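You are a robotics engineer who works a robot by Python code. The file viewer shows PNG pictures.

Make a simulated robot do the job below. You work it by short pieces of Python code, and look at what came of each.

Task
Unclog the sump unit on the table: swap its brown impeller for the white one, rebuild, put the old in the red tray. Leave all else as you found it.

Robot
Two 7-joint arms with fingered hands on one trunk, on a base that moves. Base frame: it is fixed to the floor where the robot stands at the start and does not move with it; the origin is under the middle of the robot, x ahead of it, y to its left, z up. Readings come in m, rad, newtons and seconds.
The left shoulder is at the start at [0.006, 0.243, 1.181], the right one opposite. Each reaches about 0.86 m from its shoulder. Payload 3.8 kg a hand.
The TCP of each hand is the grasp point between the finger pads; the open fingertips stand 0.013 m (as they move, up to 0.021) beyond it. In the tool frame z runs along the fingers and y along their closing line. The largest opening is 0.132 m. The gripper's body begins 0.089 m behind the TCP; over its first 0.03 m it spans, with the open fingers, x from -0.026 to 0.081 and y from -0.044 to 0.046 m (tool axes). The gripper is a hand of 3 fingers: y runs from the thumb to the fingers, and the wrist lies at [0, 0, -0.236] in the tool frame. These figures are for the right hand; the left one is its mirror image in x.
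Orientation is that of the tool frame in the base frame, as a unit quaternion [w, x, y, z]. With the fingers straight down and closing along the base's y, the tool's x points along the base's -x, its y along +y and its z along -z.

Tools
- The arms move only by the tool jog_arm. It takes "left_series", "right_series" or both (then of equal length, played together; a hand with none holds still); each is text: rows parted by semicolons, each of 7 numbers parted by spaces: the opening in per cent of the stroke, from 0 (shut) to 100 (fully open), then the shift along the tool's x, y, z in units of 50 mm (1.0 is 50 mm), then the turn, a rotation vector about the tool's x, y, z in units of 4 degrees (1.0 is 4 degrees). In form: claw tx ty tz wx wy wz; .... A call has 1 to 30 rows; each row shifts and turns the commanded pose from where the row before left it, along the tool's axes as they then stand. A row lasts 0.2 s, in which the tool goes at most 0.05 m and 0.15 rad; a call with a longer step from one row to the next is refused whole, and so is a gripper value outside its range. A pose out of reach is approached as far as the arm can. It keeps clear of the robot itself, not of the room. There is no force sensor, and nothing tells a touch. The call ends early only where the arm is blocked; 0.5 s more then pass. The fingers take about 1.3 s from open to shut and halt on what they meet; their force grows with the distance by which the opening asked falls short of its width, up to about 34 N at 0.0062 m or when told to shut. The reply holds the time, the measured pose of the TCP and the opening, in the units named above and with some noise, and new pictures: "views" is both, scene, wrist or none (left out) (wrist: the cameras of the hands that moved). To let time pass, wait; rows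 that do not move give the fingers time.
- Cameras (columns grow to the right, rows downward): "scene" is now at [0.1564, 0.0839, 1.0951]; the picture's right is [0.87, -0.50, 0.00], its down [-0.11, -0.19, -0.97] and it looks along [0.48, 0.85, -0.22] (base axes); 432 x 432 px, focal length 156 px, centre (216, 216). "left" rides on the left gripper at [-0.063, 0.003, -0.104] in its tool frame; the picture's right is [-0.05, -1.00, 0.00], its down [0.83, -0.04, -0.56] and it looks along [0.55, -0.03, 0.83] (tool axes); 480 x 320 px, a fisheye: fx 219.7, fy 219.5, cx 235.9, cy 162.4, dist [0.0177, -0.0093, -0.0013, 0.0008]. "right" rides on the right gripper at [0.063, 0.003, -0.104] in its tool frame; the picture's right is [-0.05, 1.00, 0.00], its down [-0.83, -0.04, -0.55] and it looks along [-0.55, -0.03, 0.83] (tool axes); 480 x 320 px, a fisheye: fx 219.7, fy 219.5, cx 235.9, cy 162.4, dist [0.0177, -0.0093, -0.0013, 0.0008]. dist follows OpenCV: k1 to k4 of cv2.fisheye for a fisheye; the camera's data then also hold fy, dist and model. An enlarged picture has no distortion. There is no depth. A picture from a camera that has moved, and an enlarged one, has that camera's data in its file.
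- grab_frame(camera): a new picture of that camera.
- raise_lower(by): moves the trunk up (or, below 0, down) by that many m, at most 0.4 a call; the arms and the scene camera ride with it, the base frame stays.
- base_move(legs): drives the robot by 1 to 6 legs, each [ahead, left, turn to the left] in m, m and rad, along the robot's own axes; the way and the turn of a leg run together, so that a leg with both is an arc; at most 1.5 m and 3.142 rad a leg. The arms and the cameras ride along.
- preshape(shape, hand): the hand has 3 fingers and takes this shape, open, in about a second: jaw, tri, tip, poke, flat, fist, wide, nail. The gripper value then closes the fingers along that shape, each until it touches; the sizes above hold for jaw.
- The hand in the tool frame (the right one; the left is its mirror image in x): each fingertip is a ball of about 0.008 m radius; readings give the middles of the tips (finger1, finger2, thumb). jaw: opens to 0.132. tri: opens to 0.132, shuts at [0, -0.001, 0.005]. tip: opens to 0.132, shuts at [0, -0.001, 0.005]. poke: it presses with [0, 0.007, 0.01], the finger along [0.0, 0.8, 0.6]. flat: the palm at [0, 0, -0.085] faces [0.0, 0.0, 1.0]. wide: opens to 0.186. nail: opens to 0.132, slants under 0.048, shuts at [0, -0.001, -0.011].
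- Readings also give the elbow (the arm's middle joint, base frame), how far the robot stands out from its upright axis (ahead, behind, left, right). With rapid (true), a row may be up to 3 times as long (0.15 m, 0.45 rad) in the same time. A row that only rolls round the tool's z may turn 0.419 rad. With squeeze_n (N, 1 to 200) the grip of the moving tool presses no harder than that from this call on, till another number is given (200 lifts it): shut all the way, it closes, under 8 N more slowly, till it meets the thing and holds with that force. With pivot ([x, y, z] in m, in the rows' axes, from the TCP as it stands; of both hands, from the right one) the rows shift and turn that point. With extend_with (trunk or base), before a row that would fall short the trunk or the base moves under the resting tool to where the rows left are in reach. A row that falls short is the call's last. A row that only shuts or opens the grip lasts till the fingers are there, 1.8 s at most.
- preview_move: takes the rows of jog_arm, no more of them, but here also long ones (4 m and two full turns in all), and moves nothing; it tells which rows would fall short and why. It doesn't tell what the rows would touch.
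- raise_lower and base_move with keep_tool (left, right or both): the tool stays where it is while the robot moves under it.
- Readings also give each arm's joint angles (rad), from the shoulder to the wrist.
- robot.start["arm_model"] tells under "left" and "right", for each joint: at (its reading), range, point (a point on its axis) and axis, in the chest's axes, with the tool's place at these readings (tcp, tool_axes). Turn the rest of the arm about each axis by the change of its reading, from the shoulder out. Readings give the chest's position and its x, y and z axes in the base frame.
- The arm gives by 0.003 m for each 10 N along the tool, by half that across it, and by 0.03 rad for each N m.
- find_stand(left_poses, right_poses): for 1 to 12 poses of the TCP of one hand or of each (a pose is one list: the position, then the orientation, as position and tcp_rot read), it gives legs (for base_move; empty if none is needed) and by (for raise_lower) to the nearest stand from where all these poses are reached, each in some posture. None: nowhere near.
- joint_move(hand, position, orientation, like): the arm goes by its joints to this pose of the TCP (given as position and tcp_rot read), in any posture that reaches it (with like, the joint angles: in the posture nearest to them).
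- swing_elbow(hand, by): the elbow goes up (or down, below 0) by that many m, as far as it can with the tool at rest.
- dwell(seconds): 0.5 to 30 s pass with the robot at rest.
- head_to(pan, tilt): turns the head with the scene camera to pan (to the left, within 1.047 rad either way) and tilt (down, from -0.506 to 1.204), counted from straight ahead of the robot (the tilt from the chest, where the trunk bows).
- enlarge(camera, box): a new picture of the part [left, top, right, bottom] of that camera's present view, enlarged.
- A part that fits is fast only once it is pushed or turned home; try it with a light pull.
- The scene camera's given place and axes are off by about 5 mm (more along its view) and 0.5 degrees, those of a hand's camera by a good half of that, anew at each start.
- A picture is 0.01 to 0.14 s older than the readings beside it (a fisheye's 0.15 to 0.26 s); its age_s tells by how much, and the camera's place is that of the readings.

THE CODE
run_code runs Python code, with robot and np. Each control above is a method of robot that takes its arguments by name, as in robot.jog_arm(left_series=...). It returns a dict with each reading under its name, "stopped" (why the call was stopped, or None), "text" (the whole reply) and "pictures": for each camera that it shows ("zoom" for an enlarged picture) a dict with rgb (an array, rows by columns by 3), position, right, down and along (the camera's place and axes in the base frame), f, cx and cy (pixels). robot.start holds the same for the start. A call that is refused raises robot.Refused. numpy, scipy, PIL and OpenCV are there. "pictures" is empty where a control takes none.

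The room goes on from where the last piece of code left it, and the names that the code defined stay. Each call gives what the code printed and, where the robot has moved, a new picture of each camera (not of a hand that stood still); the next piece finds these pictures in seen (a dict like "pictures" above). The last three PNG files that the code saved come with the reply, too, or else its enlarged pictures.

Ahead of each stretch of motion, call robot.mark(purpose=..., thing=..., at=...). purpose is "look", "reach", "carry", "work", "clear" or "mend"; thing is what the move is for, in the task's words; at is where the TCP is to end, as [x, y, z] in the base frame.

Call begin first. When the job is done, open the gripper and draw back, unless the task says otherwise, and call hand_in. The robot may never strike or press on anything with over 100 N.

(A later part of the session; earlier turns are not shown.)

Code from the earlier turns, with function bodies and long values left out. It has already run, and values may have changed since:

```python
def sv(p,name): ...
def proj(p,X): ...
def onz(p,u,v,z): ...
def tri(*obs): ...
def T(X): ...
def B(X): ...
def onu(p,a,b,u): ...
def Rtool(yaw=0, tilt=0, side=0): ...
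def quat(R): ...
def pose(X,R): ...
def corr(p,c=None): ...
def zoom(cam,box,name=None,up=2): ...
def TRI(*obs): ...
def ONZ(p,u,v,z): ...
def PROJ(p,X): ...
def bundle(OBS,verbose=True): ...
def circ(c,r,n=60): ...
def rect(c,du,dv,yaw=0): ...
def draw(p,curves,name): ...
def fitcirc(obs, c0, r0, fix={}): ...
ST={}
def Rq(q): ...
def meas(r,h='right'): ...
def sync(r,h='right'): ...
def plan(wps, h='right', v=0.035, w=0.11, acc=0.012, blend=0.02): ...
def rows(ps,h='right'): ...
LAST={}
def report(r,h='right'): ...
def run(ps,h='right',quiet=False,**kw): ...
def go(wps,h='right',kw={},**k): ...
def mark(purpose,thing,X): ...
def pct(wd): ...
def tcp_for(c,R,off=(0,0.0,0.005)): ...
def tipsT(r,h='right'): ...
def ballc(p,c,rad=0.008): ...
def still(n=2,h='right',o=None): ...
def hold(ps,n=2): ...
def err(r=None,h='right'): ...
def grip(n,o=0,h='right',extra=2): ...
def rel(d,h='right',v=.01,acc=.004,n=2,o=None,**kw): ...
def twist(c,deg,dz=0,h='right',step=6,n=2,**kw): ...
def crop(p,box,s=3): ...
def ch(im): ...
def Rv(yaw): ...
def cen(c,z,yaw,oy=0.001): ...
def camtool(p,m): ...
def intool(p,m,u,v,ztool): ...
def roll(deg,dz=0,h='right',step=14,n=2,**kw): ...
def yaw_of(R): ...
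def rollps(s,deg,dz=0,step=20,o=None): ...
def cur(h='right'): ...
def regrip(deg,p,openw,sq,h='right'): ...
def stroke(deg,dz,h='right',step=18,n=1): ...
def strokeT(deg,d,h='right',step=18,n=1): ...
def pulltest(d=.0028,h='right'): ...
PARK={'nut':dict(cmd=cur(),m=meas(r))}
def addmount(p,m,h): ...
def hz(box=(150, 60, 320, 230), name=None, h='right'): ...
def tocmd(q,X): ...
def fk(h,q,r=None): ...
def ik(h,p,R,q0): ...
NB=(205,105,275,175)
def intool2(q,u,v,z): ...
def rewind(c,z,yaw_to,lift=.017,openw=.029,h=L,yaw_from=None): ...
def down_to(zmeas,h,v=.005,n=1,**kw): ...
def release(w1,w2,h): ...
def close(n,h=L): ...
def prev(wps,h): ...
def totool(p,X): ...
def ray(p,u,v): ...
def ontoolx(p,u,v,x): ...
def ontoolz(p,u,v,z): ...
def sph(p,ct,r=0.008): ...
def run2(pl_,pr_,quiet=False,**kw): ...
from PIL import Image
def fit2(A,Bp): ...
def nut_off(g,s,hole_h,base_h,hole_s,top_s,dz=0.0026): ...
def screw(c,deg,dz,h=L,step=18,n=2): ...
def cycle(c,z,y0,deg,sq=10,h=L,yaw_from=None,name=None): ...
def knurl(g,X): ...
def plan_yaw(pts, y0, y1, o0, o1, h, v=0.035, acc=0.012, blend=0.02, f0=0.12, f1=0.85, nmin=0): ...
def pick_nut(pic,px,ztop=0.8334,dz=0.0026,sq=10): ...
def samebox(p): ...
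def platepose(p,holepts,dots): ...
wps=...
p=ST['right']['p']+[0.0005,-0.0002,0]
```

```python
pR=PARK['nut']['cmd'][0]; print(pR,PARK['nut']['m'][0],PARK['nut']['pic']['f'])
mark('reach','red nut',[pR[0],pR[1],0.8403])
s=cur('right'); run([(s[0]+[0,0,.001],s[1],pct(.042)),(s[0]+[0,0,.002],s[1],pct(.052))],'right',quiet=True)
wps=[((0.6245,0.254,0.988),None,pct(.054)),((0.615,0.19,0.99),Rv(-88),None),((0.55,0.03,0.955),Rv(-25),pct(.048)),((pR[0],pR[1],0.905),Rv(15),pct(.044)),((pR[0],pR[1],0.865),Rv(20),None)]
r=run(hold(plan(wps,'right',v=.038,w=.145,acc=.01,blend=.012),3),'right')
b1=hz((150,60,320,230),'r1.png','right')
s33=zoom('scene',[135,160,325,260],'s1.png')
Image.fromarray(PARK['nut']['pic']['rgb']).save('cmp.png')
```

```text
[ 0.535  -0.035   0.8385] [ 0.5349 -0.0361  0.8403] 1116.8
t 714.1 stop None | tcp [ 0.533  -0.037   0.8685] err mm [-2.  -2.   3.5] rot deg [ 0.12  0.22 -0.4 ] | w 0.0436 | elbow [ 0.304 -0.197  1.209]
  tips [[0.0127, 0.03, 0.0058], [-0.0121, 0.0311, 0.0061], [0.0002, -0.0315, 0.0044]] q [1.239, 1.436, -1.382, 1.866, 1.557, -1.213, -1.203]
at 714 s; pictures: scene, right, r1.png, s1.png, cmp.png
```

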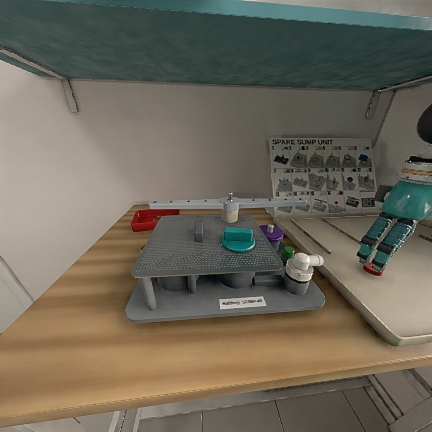

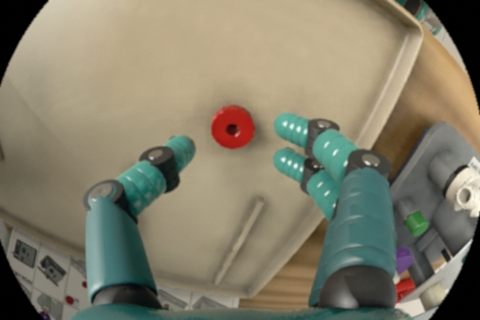

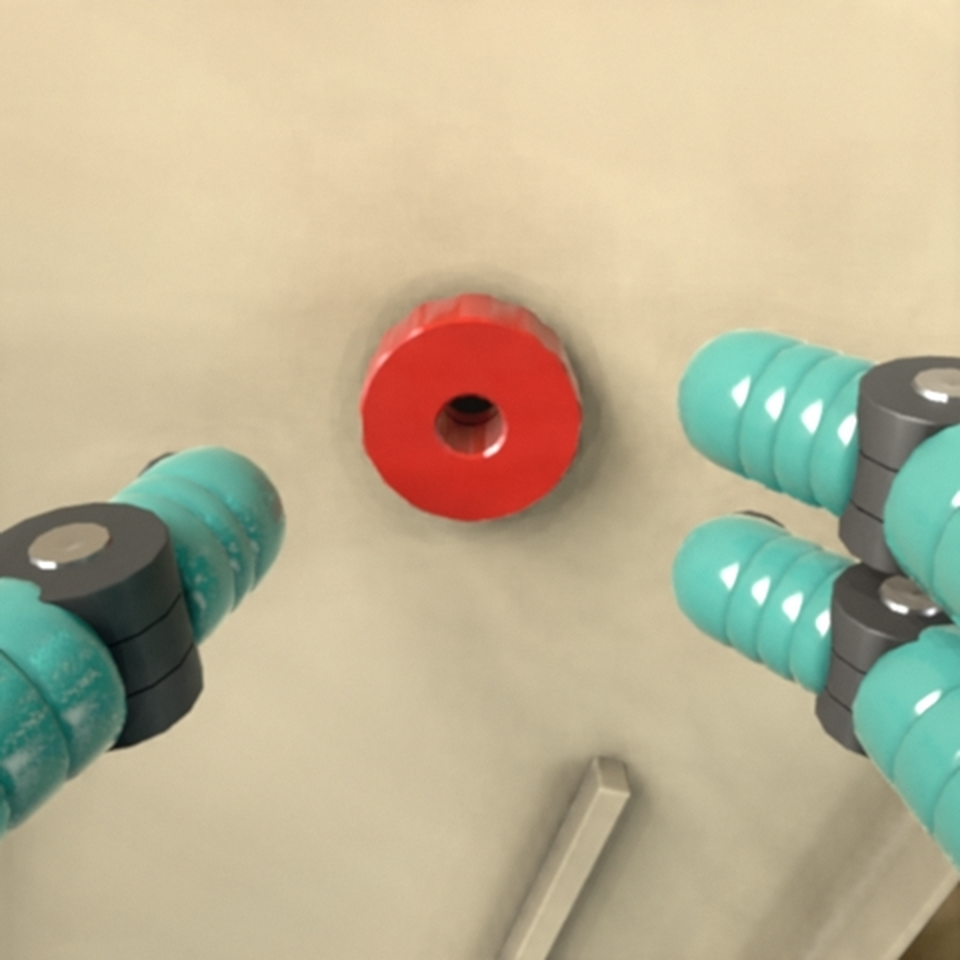

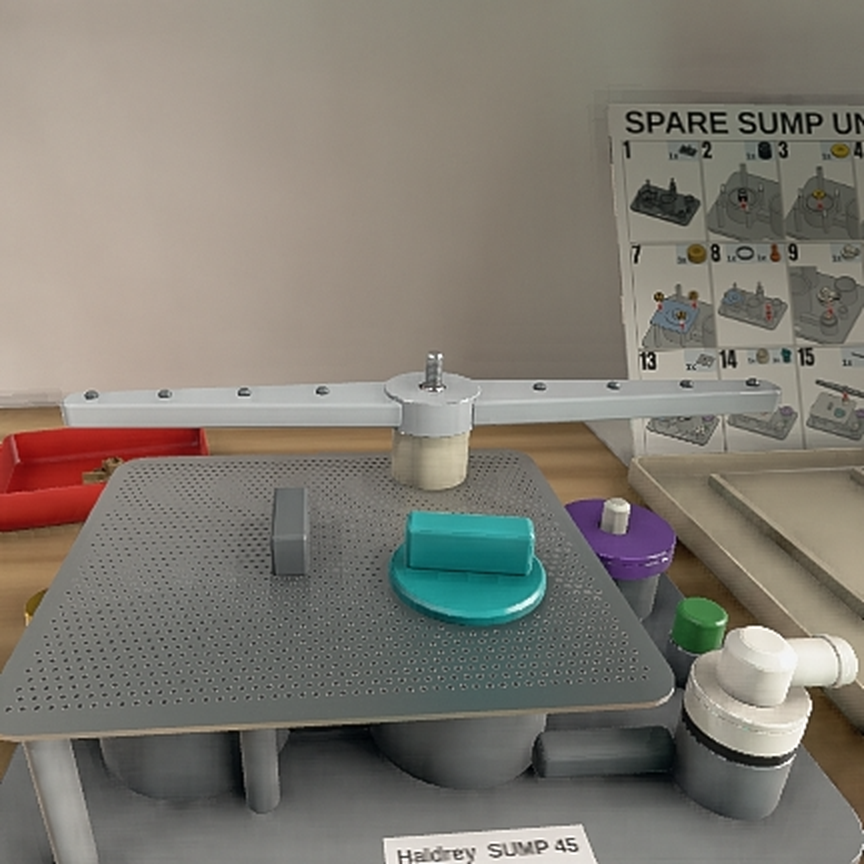

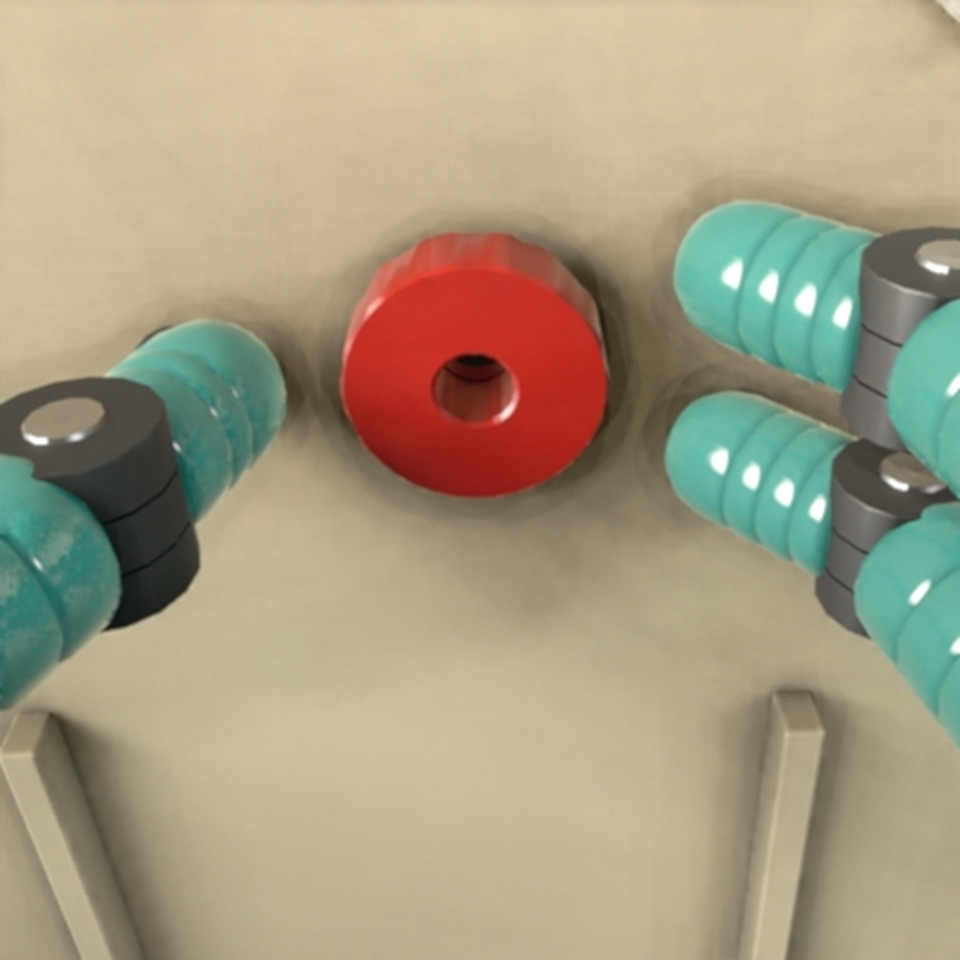

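```python
X=ONZ(b1,471,426,0.8385); print(X,totool(b1,X))
p=tocmd(b1,X)-T(ST['right']['R']@np.array([0,0.0008,0])); p[2]=0.8405-0.003
r=run(hold(plan([(p,None,pct(.040))],'right',v=.012,acc=.005),1),'right')
r=run([(ST['right']['p'],ST['right']['R'],0)]*4,'right',squeeze_n=12)
b2=hz(NB,'r0.png','right')
mark('carry','red nut',[0.6245,0.2524,0.981])
s=cur('right')
wps=[(s[0]+[0,0,.05],None,None),((0.555,0.04,0.985),Rv(65),None),((0.595,0.17,0.999),Rv(115),None),((0.6248,0.2535,0.9985),Rv(135),None)]
print(prev(wps,'right'))
r=run(hold(plan(wps,'right',v=.038,w=.145,acc=.01,blend=.03),3),'right')
b3=hz((150,60,320,230),'r1.png','right')
SBR=[205,172,255,222]
s34=zoom('scene',SBR,'s1.png')
```

```text
[ 0.535  -0.0375  0.8385] [-0.0018 -0.0012  0.03  ]
t 715.5 stop None | tcp [ 0.5358 -0.0383  0.8391] err mm [-1.4 -2.1  1.6] rot deg [ 0.12  0.22 -0.4 ] | w 0.0398 | elbow [ 0.311 -0.195  1.194]
  tips [[0.012, 0.0286, 0.006], [-0.0121, 0.0272, 0.0057], [0.0006, -0.0302, 0.0043]] q [1.197, 1.396, -1.396, 1.826, 1.518, -1.171, -1.204]
t 717.3 stop None | tcp [ 0.5358 -0.0384  0.8393] err mm [-1.5 -2.2  1.8] rot deg [ 0.12  0.22 -0.4 ] | w 0.0216 | elbow [ 0.309 -0.194  1.193]
  tips [[0.0121, 0.0189, 0.0056], [-0.0121, 0.0168, 0.0049], [0.0004, -0.0196, 0.0044]] q [1.197, 1.396, -1.396, 1.826, 1.518, -1.171, -1.204]
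every row is in reach
right fingertips at the last pose, as now bent (base frame): [[0.469, 0.463, 0.994], [0.447, 0.474, 0.995], [0.472, 0.504, 0.996]]
t 721.8 stop None | tcp [0.6226 0.2539 0.9985] err mm [-2.2  0.4  0. ] rot deg [ 0.03 -0.16 -0.03] | w 0.0205 | elbow [0.458 0.003 1.226]
  tips [[0.0126, 0.0185, 0.0051], [-0.0121, 0.0168, 0.0049], [0.0, -0.0205, 0.0043]] q [1.662, 0.7, -1.269, 1.435, 1.648, -1.592, -2.843]
at 722 s; pictures: scene, right, r0.png, r1.png, s1.png
```

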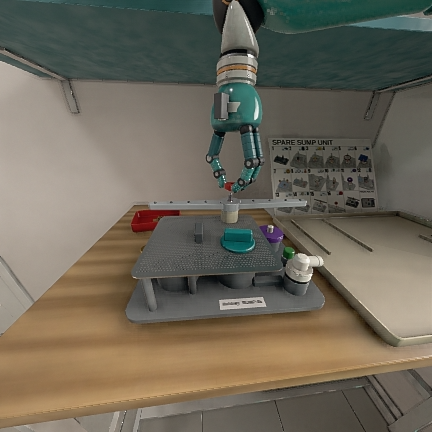

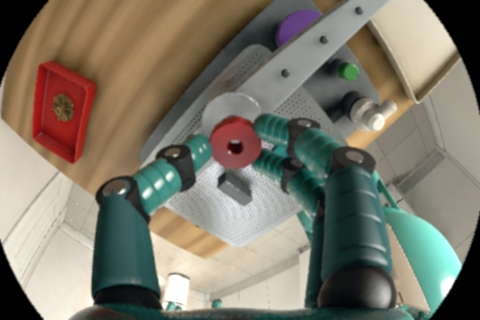

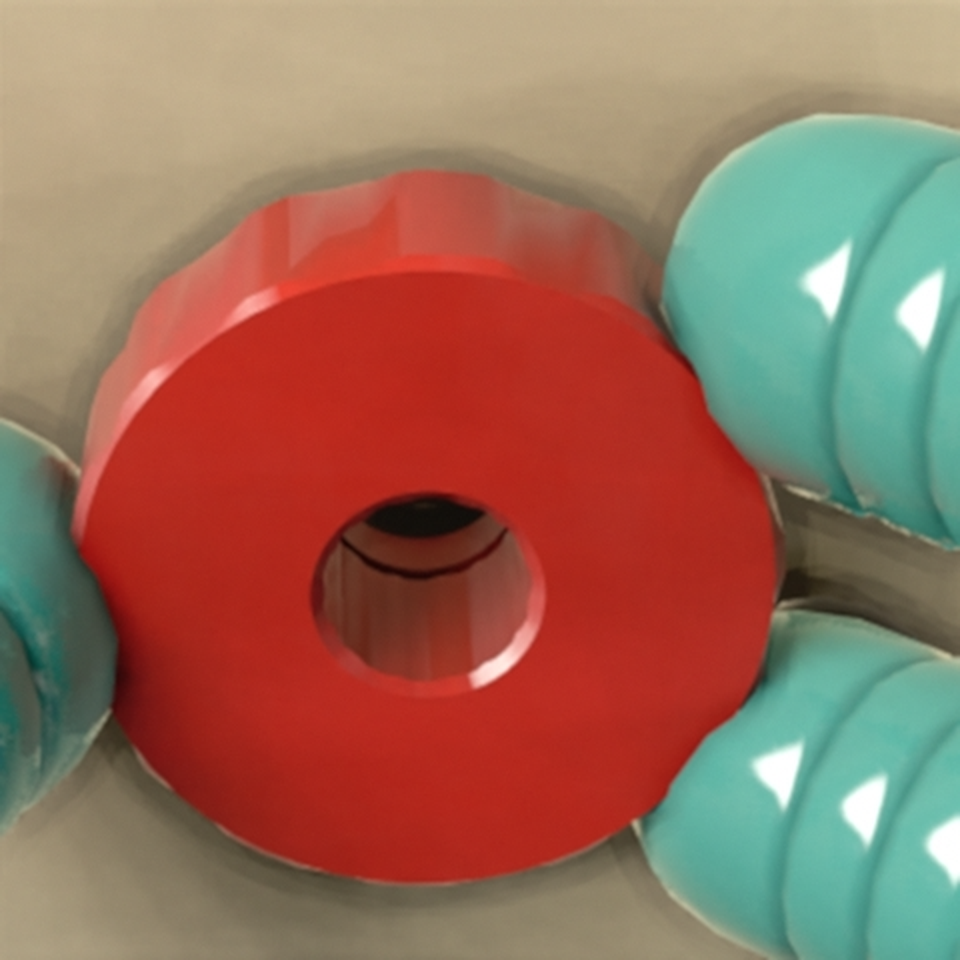

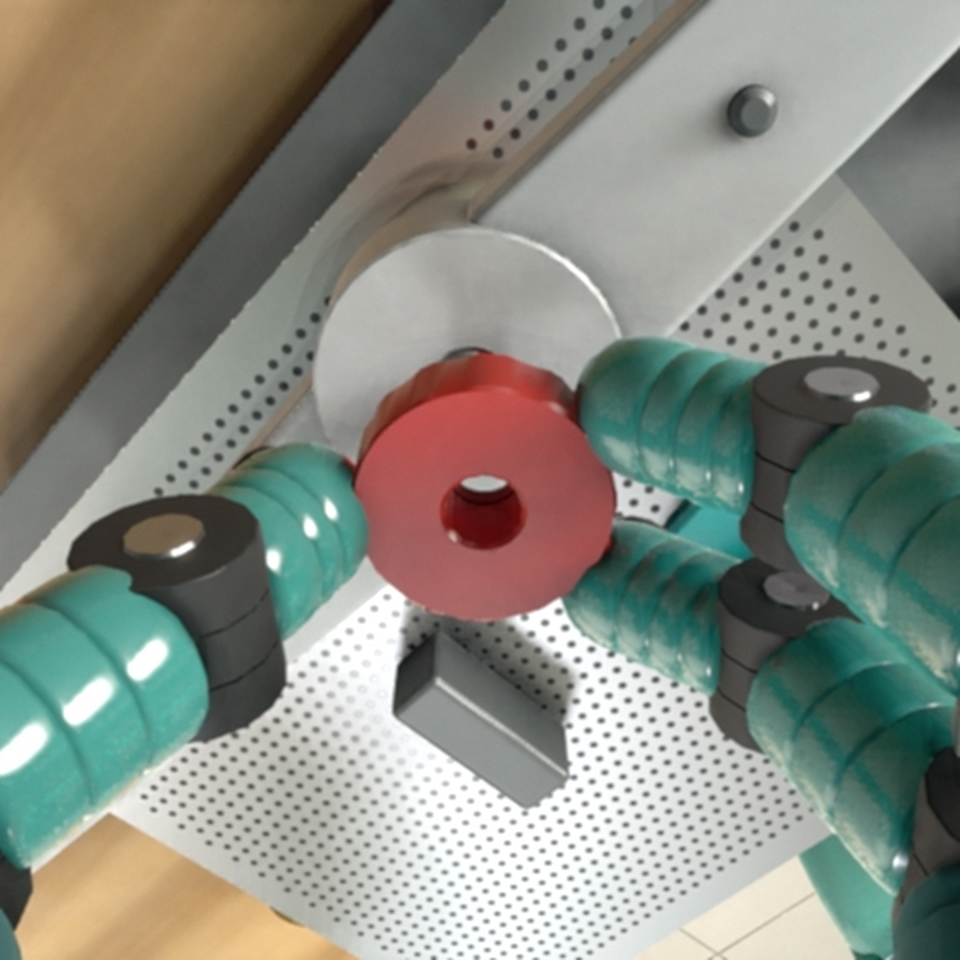

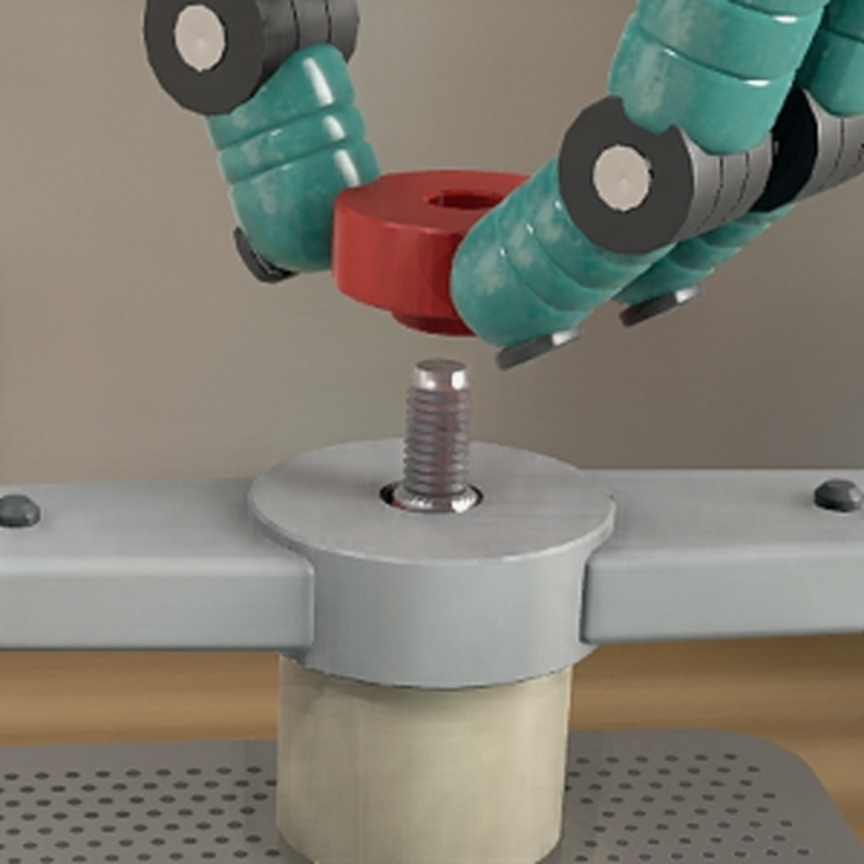

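```python
a=TRI((b3,484,511),(s34,466,200)); print('nut',a, ONZ(b3,484,511,b3['m'][0][2]-0.0008))
hub=fitcirc([(b3,[(314,365),(465,226),(622,335),(360,270),(570,260),(325,430)]),(s34,[(248,497),(617,508),(432,559),(380,441),(300,543)])],[.6245,.2524,.961],.022); print('hub',hub)
print('hub hand only',fitcirc([(b3,[(314,365),(465,226),(622,335),(360,270),(570,260),(325,430)])],[.6245,.2524,.961],.022,{2:.9612}))
print('stud scene',ONZ(s34,441,366,.978),'hole scene',ONZ(s34,431,496,.9612),'stud base',ONZ(s34,436,497,.9612))
```

```text
nut (array([0.6233, 0.2513, 0.9984]), [0.0006, 0.0006]) [0.6231 0.2522 0.9977]
hub (array([0.6241, 0.2535, 0.962 , 0.0219]), 3.0)
hub hand only (array([0.6241, 0.254 , 0.9612, 0.0219]), 0.6)
stud scene [0.6248 0.2524 0.978 ] hole scene [0.6263 0.2526 0.9612] stud base [0.6259 0.252  0.9612]
at 722 s; pictures: none, as the robot has not moved
```

```python
r=rel([0.0008,0.0016,-0.0025],'right',v=.003,acc=.002,n=3)
b4=hz((150,60,320,230),'r1.png','right')
s35=zoom('scene',SBR,'s1.png')
```

```text
t 722.9 stop None | tcp [0.6243 0.2528 0.9972] err mm [-1.3 -2.3  1.2] rot deg [ 0.03 -0.16 -0.15] | w 0.0205 | elbow [0.458 0.003 1.224]
  tips [[0.0126, 0.0185, 0.0051], [-0.0121, 0.0168, 0.0049], [0.0, -0.0205, 0.0043]] q [1.658, 0.696, -1.271, 1.429, 1.644, -1.59, -2.845]
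at 723 s; pictures: scene, r1.png, s1.png
```

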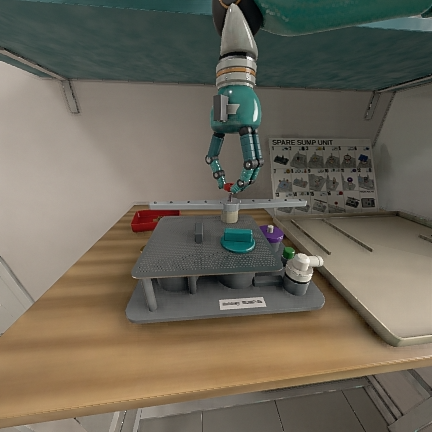

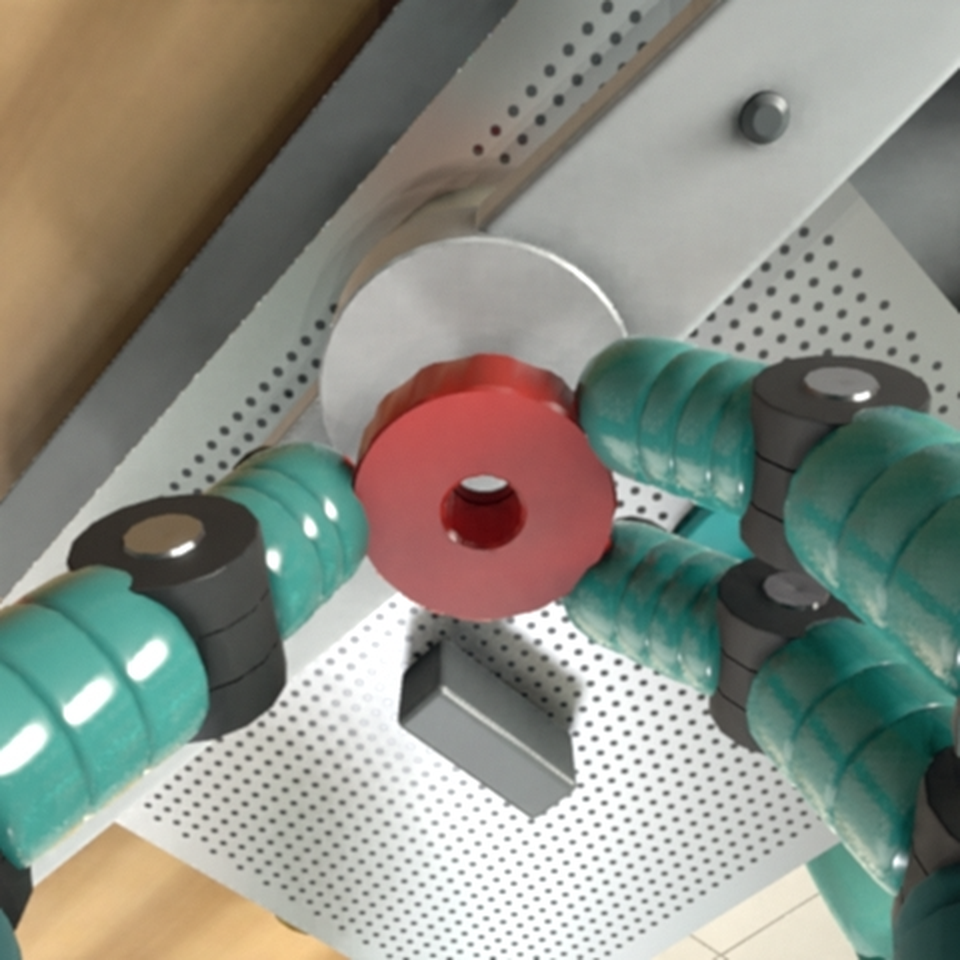

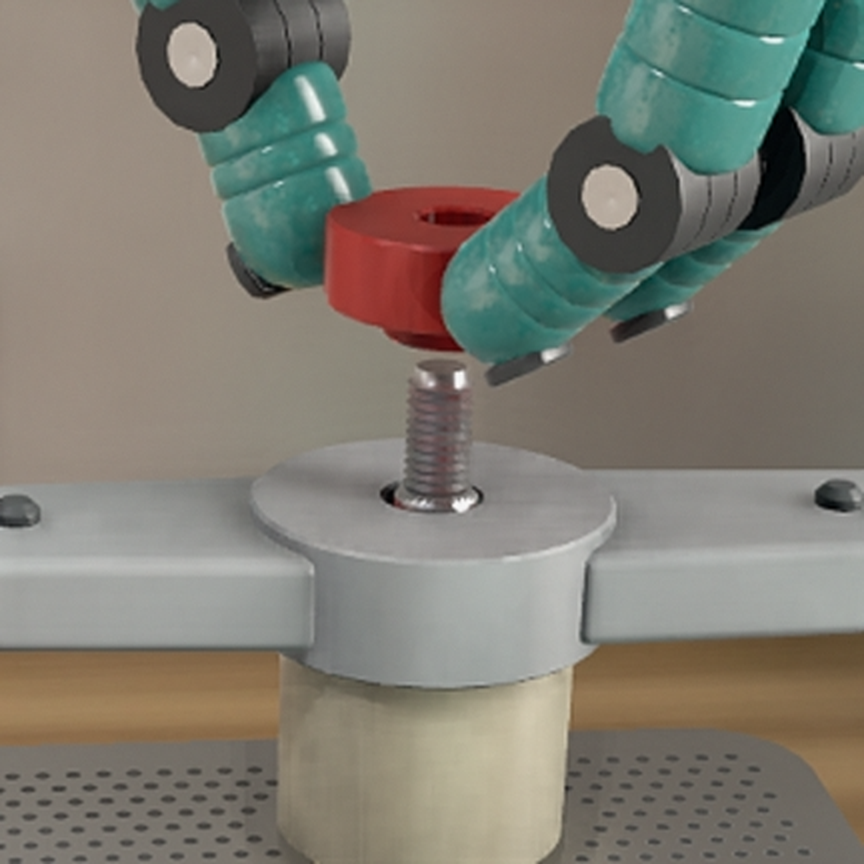

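```python
hub=fitcirc([(b4,[(321,380),(473,237),(629,335),(366,282),(578,270),(331,440)])],[.6245,.2524,.961],.022,{2:.9612}); n_=ONZ(b4,484,511,b4['m'][0][2]-0.0008); d=hub[0][:2]-n_[:2]; print(hub,n_,d*1000)
p=ST['right']['p']+[np.clip(d[0],-.0008,.0008),0.0008,0]; R_=ST['right']['R']
ps=[(p+[0,0,-z],R_,0) for z in (.0002,.0006,.002,.004,.006,.0075)]
r=run(hold(ps,2),'right')
b5=hz(NB,'r1.png','right')
s36=zoom('scene',SBR,'s1.png')
```

```text
(array([0.6241, 0.253 , 0.9612, 0.0221]), 0.4) [0.6248 0.2511 0.9964] [-0.7002  1.8728]
t 724.6 stop None | tcp [0.6245 0.2543 0.9908] err mm [-0.4 -1.6  2.3] rot deg [-0.07 -0.09 -0.15] | w 0.0174 | elbow [0.458 0.005 1.226]
  tips [[0.0117, 0.0158, 0.0056], [-0.0116, 0.0137, 0.0051], [-0.0001, -0.0168, 0.0042]] q [1.658, 0.693, -1.295, 1.429, 1.648, -1.566, -2.843]
at 725 s; pictures: scene, right, r1.png, s1.png
```

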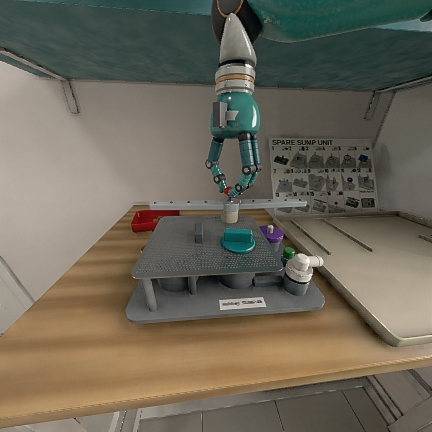

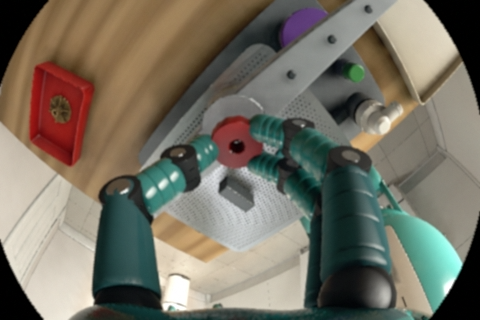

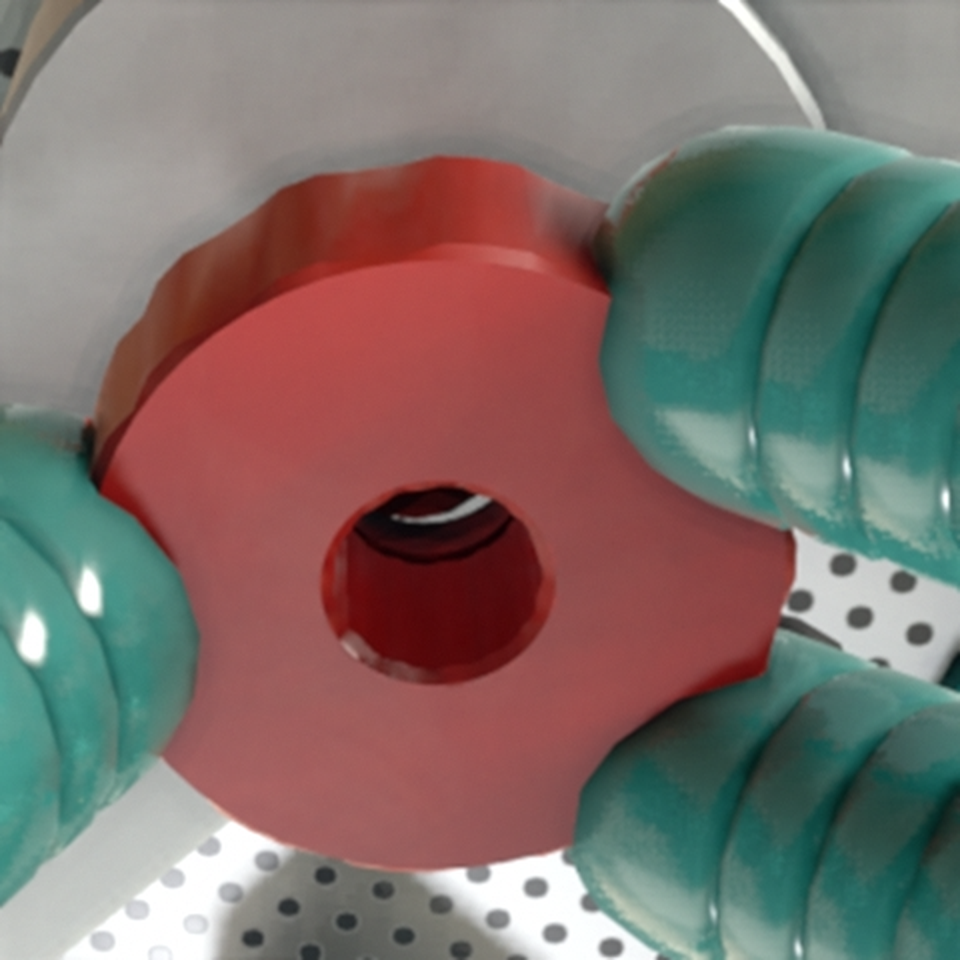

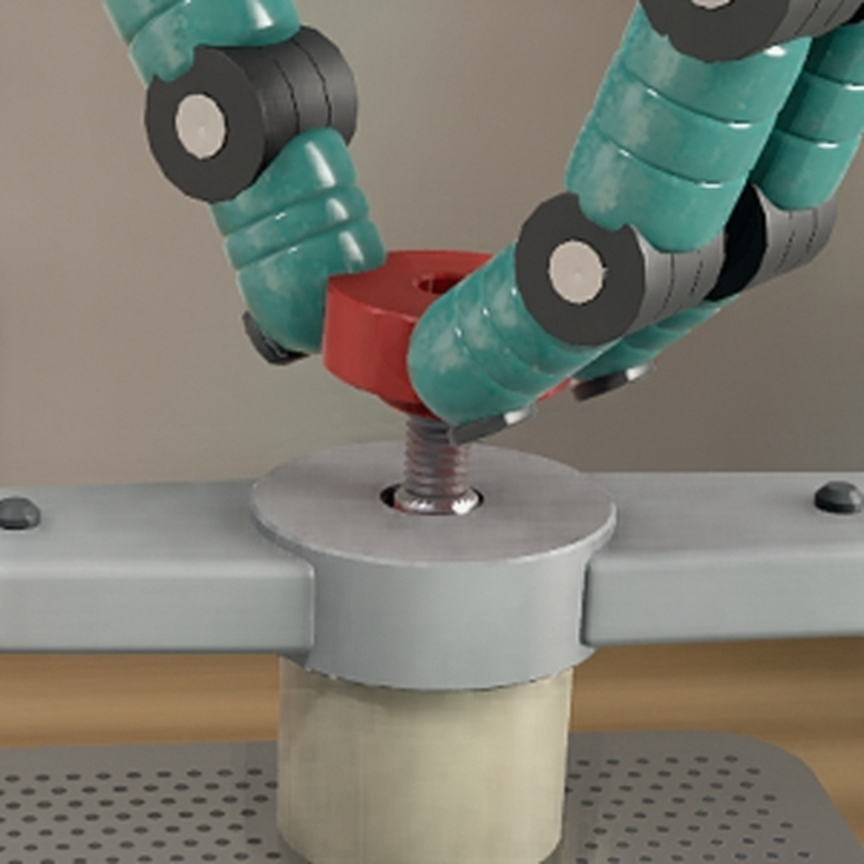

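```python
p=ST['right']['p']+[0,0.0003,0]; p[2]=0.9795
r=run(hold(plan([(p,None,None)],'right',v=.003,acc=.002),2),'right')
b6=hz(NB,'r1.png','right')
s37=zoom('scene',SBR,'s1.png')
```

```text
t 726.2 stop None | tcp [0.6233 0.2561 0.9821] err mm [-1.6 -0.1  2.6] rot deg [ 0.03 -0.16 -0.03] | w 0.0174 | elbow [0.456 0.007 1.218]
  tips [[0.0117, 0.0151, 0.0053], [-0.0115, 0.0139, 0.0033], [-0.0001, -0.0168, 0.0042]] q [1.644, 0.688, -1.299, 1.429, 1.635, -1.555, -2.843]
at 726 s; pictures: scene, right, r1.png, s1.png
```

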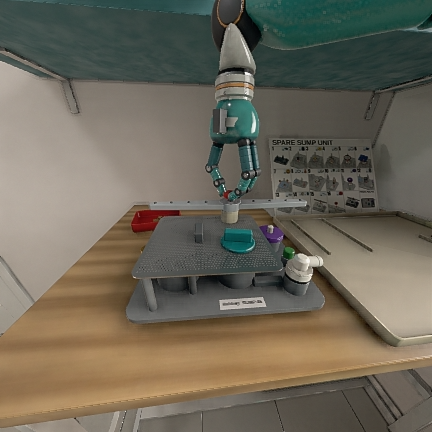

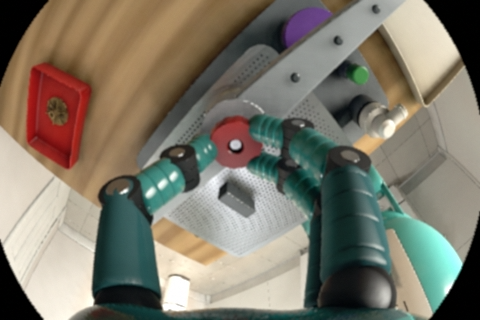

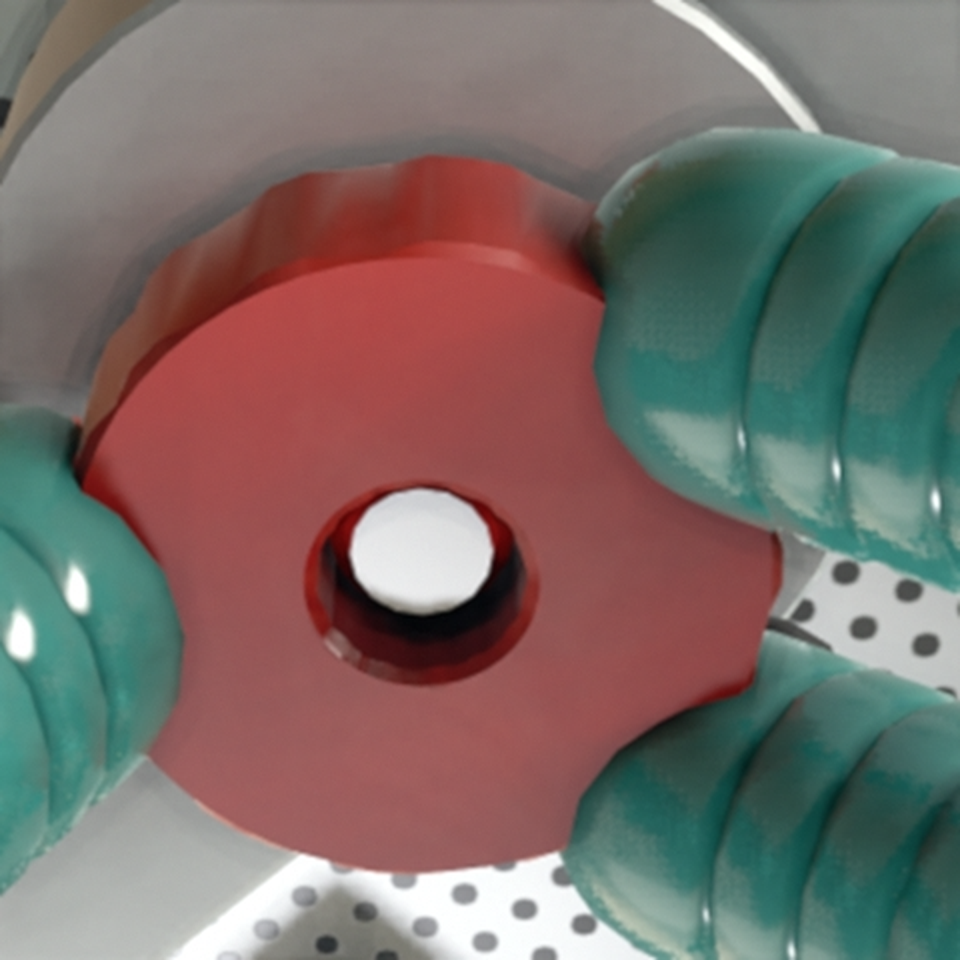

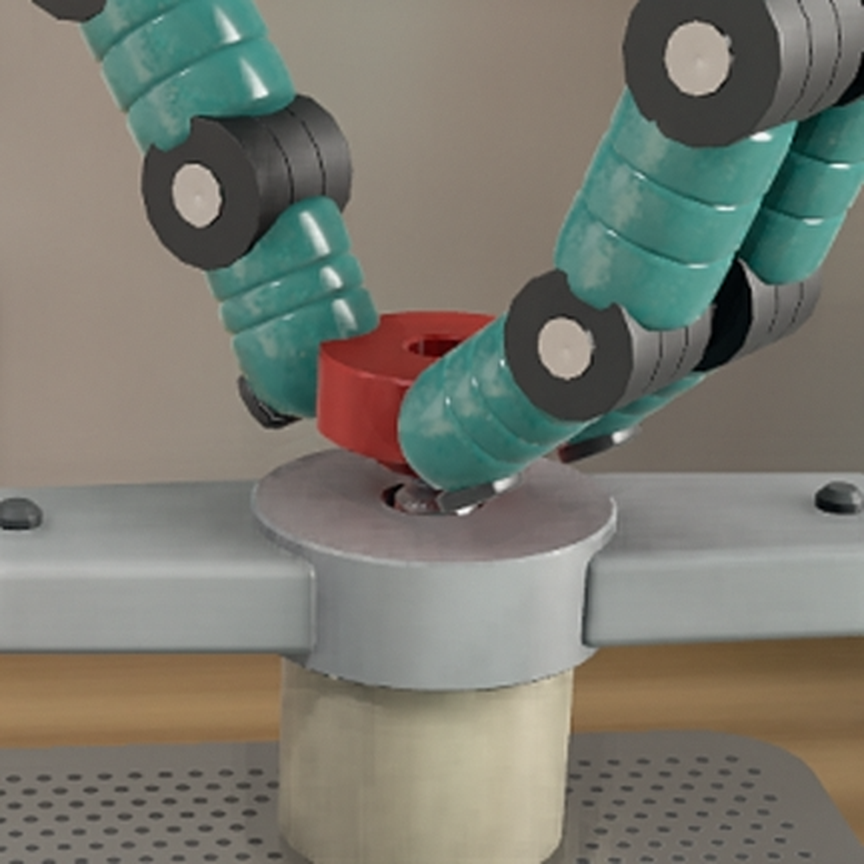

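```python
cR=np.array([0.6251,0.2546])
mark('work','red nut',[0.6245,0.2524,0.978])
r=screw(cR,-315,-0.0011,h='right')
b7=hz(NB,'r1.png','right')
s38=zoom('scene',SBR,'s1.png')
```

```text
t 730.7 stop None | tcp [0.6234 0.2541 0.9802] err mm [-0.4 -1.5  1.8] rot deg [ 0.04 -0.36 -0.29] | w 0.0165 | elbow [0.454 0.008 1.254]
  tips [[0.0117, 0.0151, 0.0053], [-0.0119, 0.0132, 0.0043], [-0.0001, -0.0168, 0.0042]] q [1.763, 0.714, -1.489, 1.443, 1.765, -1.426, 2.649]
at 731 s; pictures: scene, right, r1.png, s1.png
```

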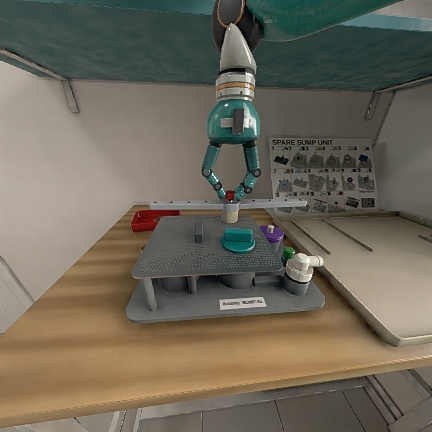

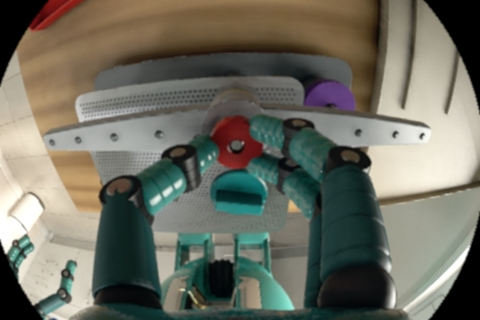

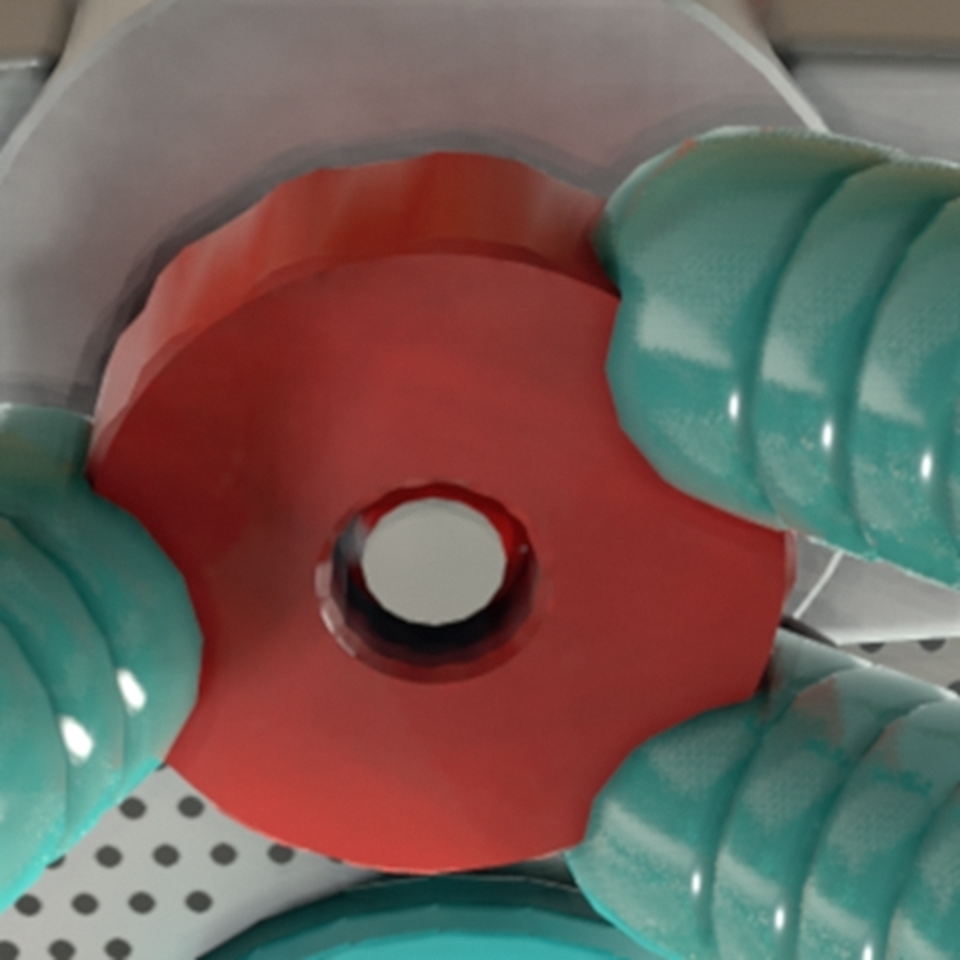

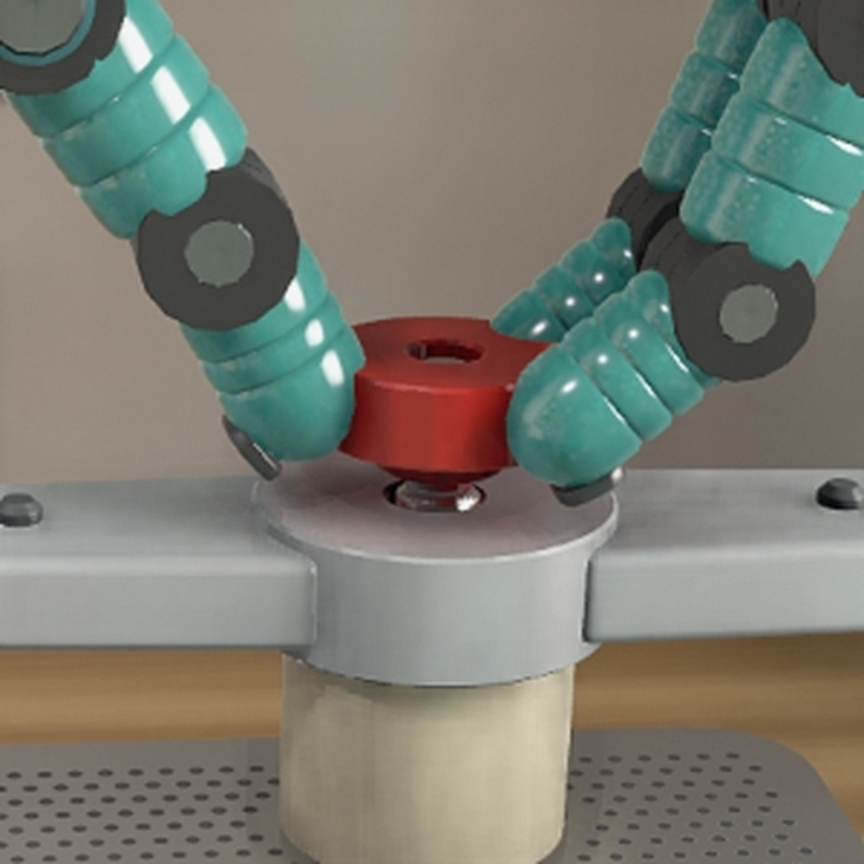

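```python
print(cur('right'))
print(LAST['r']['text'][:1500])
```

```text
(array([0.6238, 0.2556, 0.9784]), array([[ 0.9114,  0.4115,  0.    ],
       [ 0.4115, -0.9114,  0.    ],
       [ 0.    ,  0.    , -1.    ]]), 0.0)
t: 730.7
left_position: [0.1678, 0.6997, 0.9672]
left_tcp_rot: [0.001, -0.037, 0.999, -0.001]
left_width: 0.08
left_shape: tri
left_fingertips: [[-0.0117, 0.0489, 0.0063], [0.012, 0.0482, 0.0052], [-0.0004, -0.0488, 0.0044]]
left_joint angles: [1.824, 1.454, -1.737, 2.337, -1.449, 1.223, -0.733]
left_elbow: [-0.0551, 0.873, 1.3029]
right_position: [0.4636, 0.4881, 0.9802]
right_tcp_rot: [-0.001, 0.978, 0.208, 0.003]
right_width: 0.0165
right_shape: jaw
right_fingertips: [[0.0117, 0.0151, 0.0053], [-0.0119, 0.0132, 0.0043], [-0.0001, -0.0168, 0.0042]]
right_joint angles: [1.763, 0.714, -1.489, 1.443, 1.765, -1.426, 2.649]
right_elbow: [0.4106, 0.1937, 1.2541]
right joints allow a turn about the tool's z of: [0.349, -5.585]
trunk travel left (down, up): [-0.482, 0.0]
robot x, y, heading: [-0.0221, 0.3397, 0.425]
stands out: [0.589, 0.28, 0.569, 0.388]
chest position: [-0.0402, 0.3352, 1.1831]
chest axes: [[0.9028, 0.4128, -0.1209], [-0.4159, 0.9094, -0.0003], [0.1099, 0.0505, 0.9927]]
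head pan, tilt: [-0.101, 0.45]
at 731 s; pictures: none, as the robot has not moved
```

```python
a=hz(NB,'a.png','right'); b=zoom('scene',SBR,'b.png'); c=robot.grab_frame(camera='right')
from PIL import Image
Image.fromarray(c['pictures']['right']['rgb']).save('c.png')
```

```text
at 731 s; pictures: a.png, b.png, c.png
```

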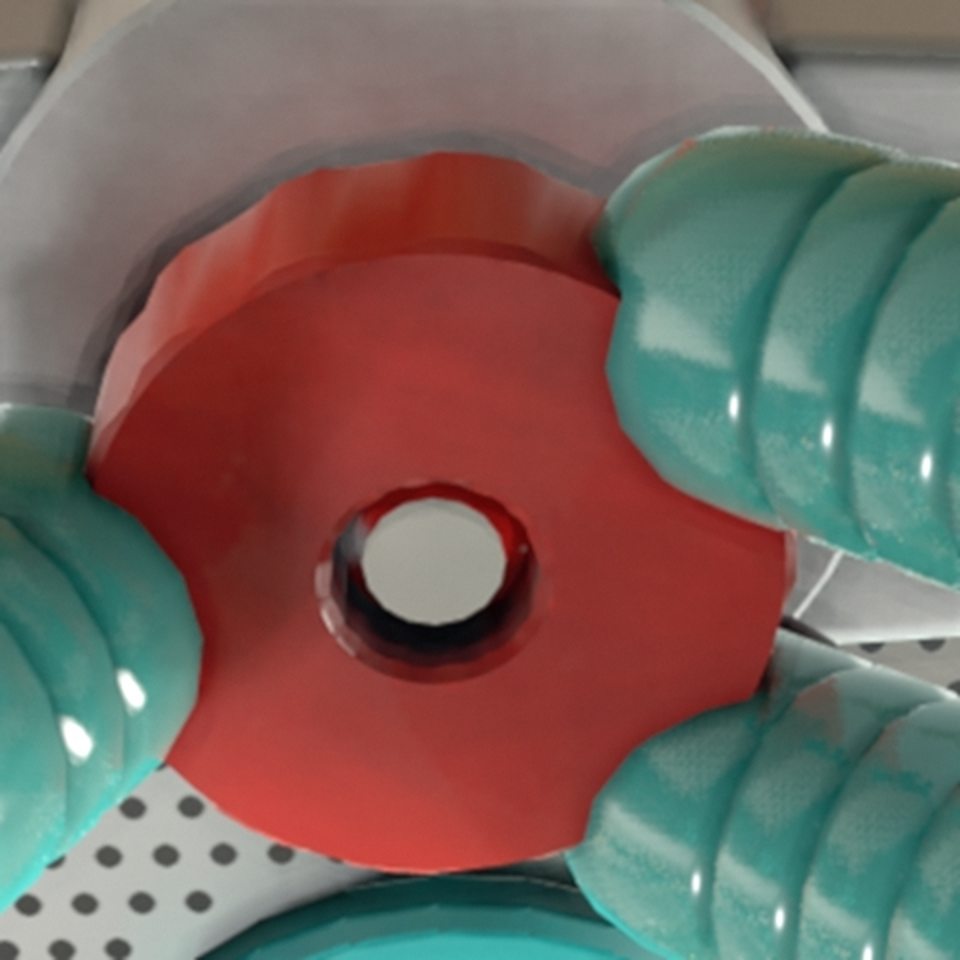

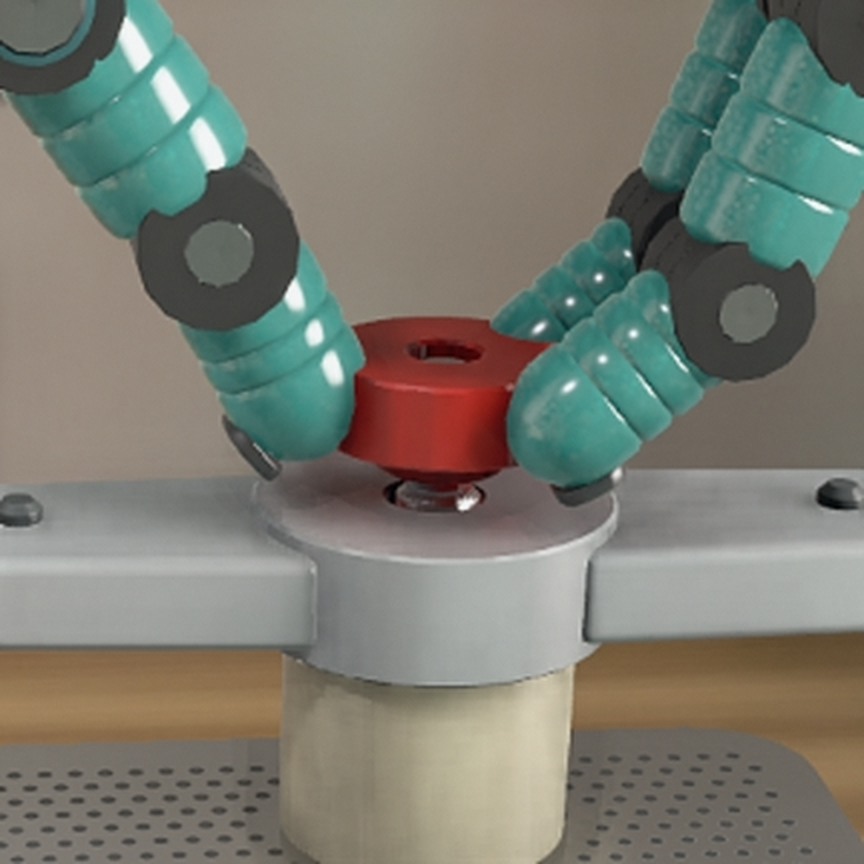

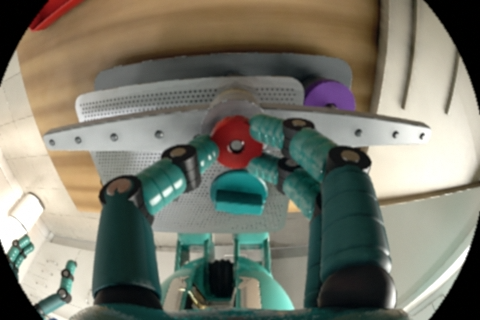

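```python
mark('work','red nut',[0.6248,0.254,0.9773])
r=regrip(315,[0.6248,0.254,0.9784],0.042,12,'right')
r=run([(ST['right']['p'],ST['right']['R'],0)]*2,'right',quiet=True)
report(r,'right')
a=hz(NB,'a.png','right')
print(r['right_fingertips'])
```

```text
t 737.9 stop None | tcp [0.6234 0.2518 0.9784] err mm [-1.4 -2.2  0. ] rot deg [-0.25  0.04 -0.03] | w 0.0202 | elbow [0.459 0.003 1.22 ]
  tips [[0.0114, 0.0146, 0.0054], [-0.0117, 0.0145, 0.0045], [0.0003, -0.0239, 0.0036]] q [1.641, 0.693, -1.302, 1.435, 1.635, -1.555, -2.845]
[[0.0114, 0.0146, 0.0054], [-0.0117, 0.0145, 0.0045], [0.0003, -0.0239, 0.0036]]
at 738 s; pictures: scene, right, a.png
```

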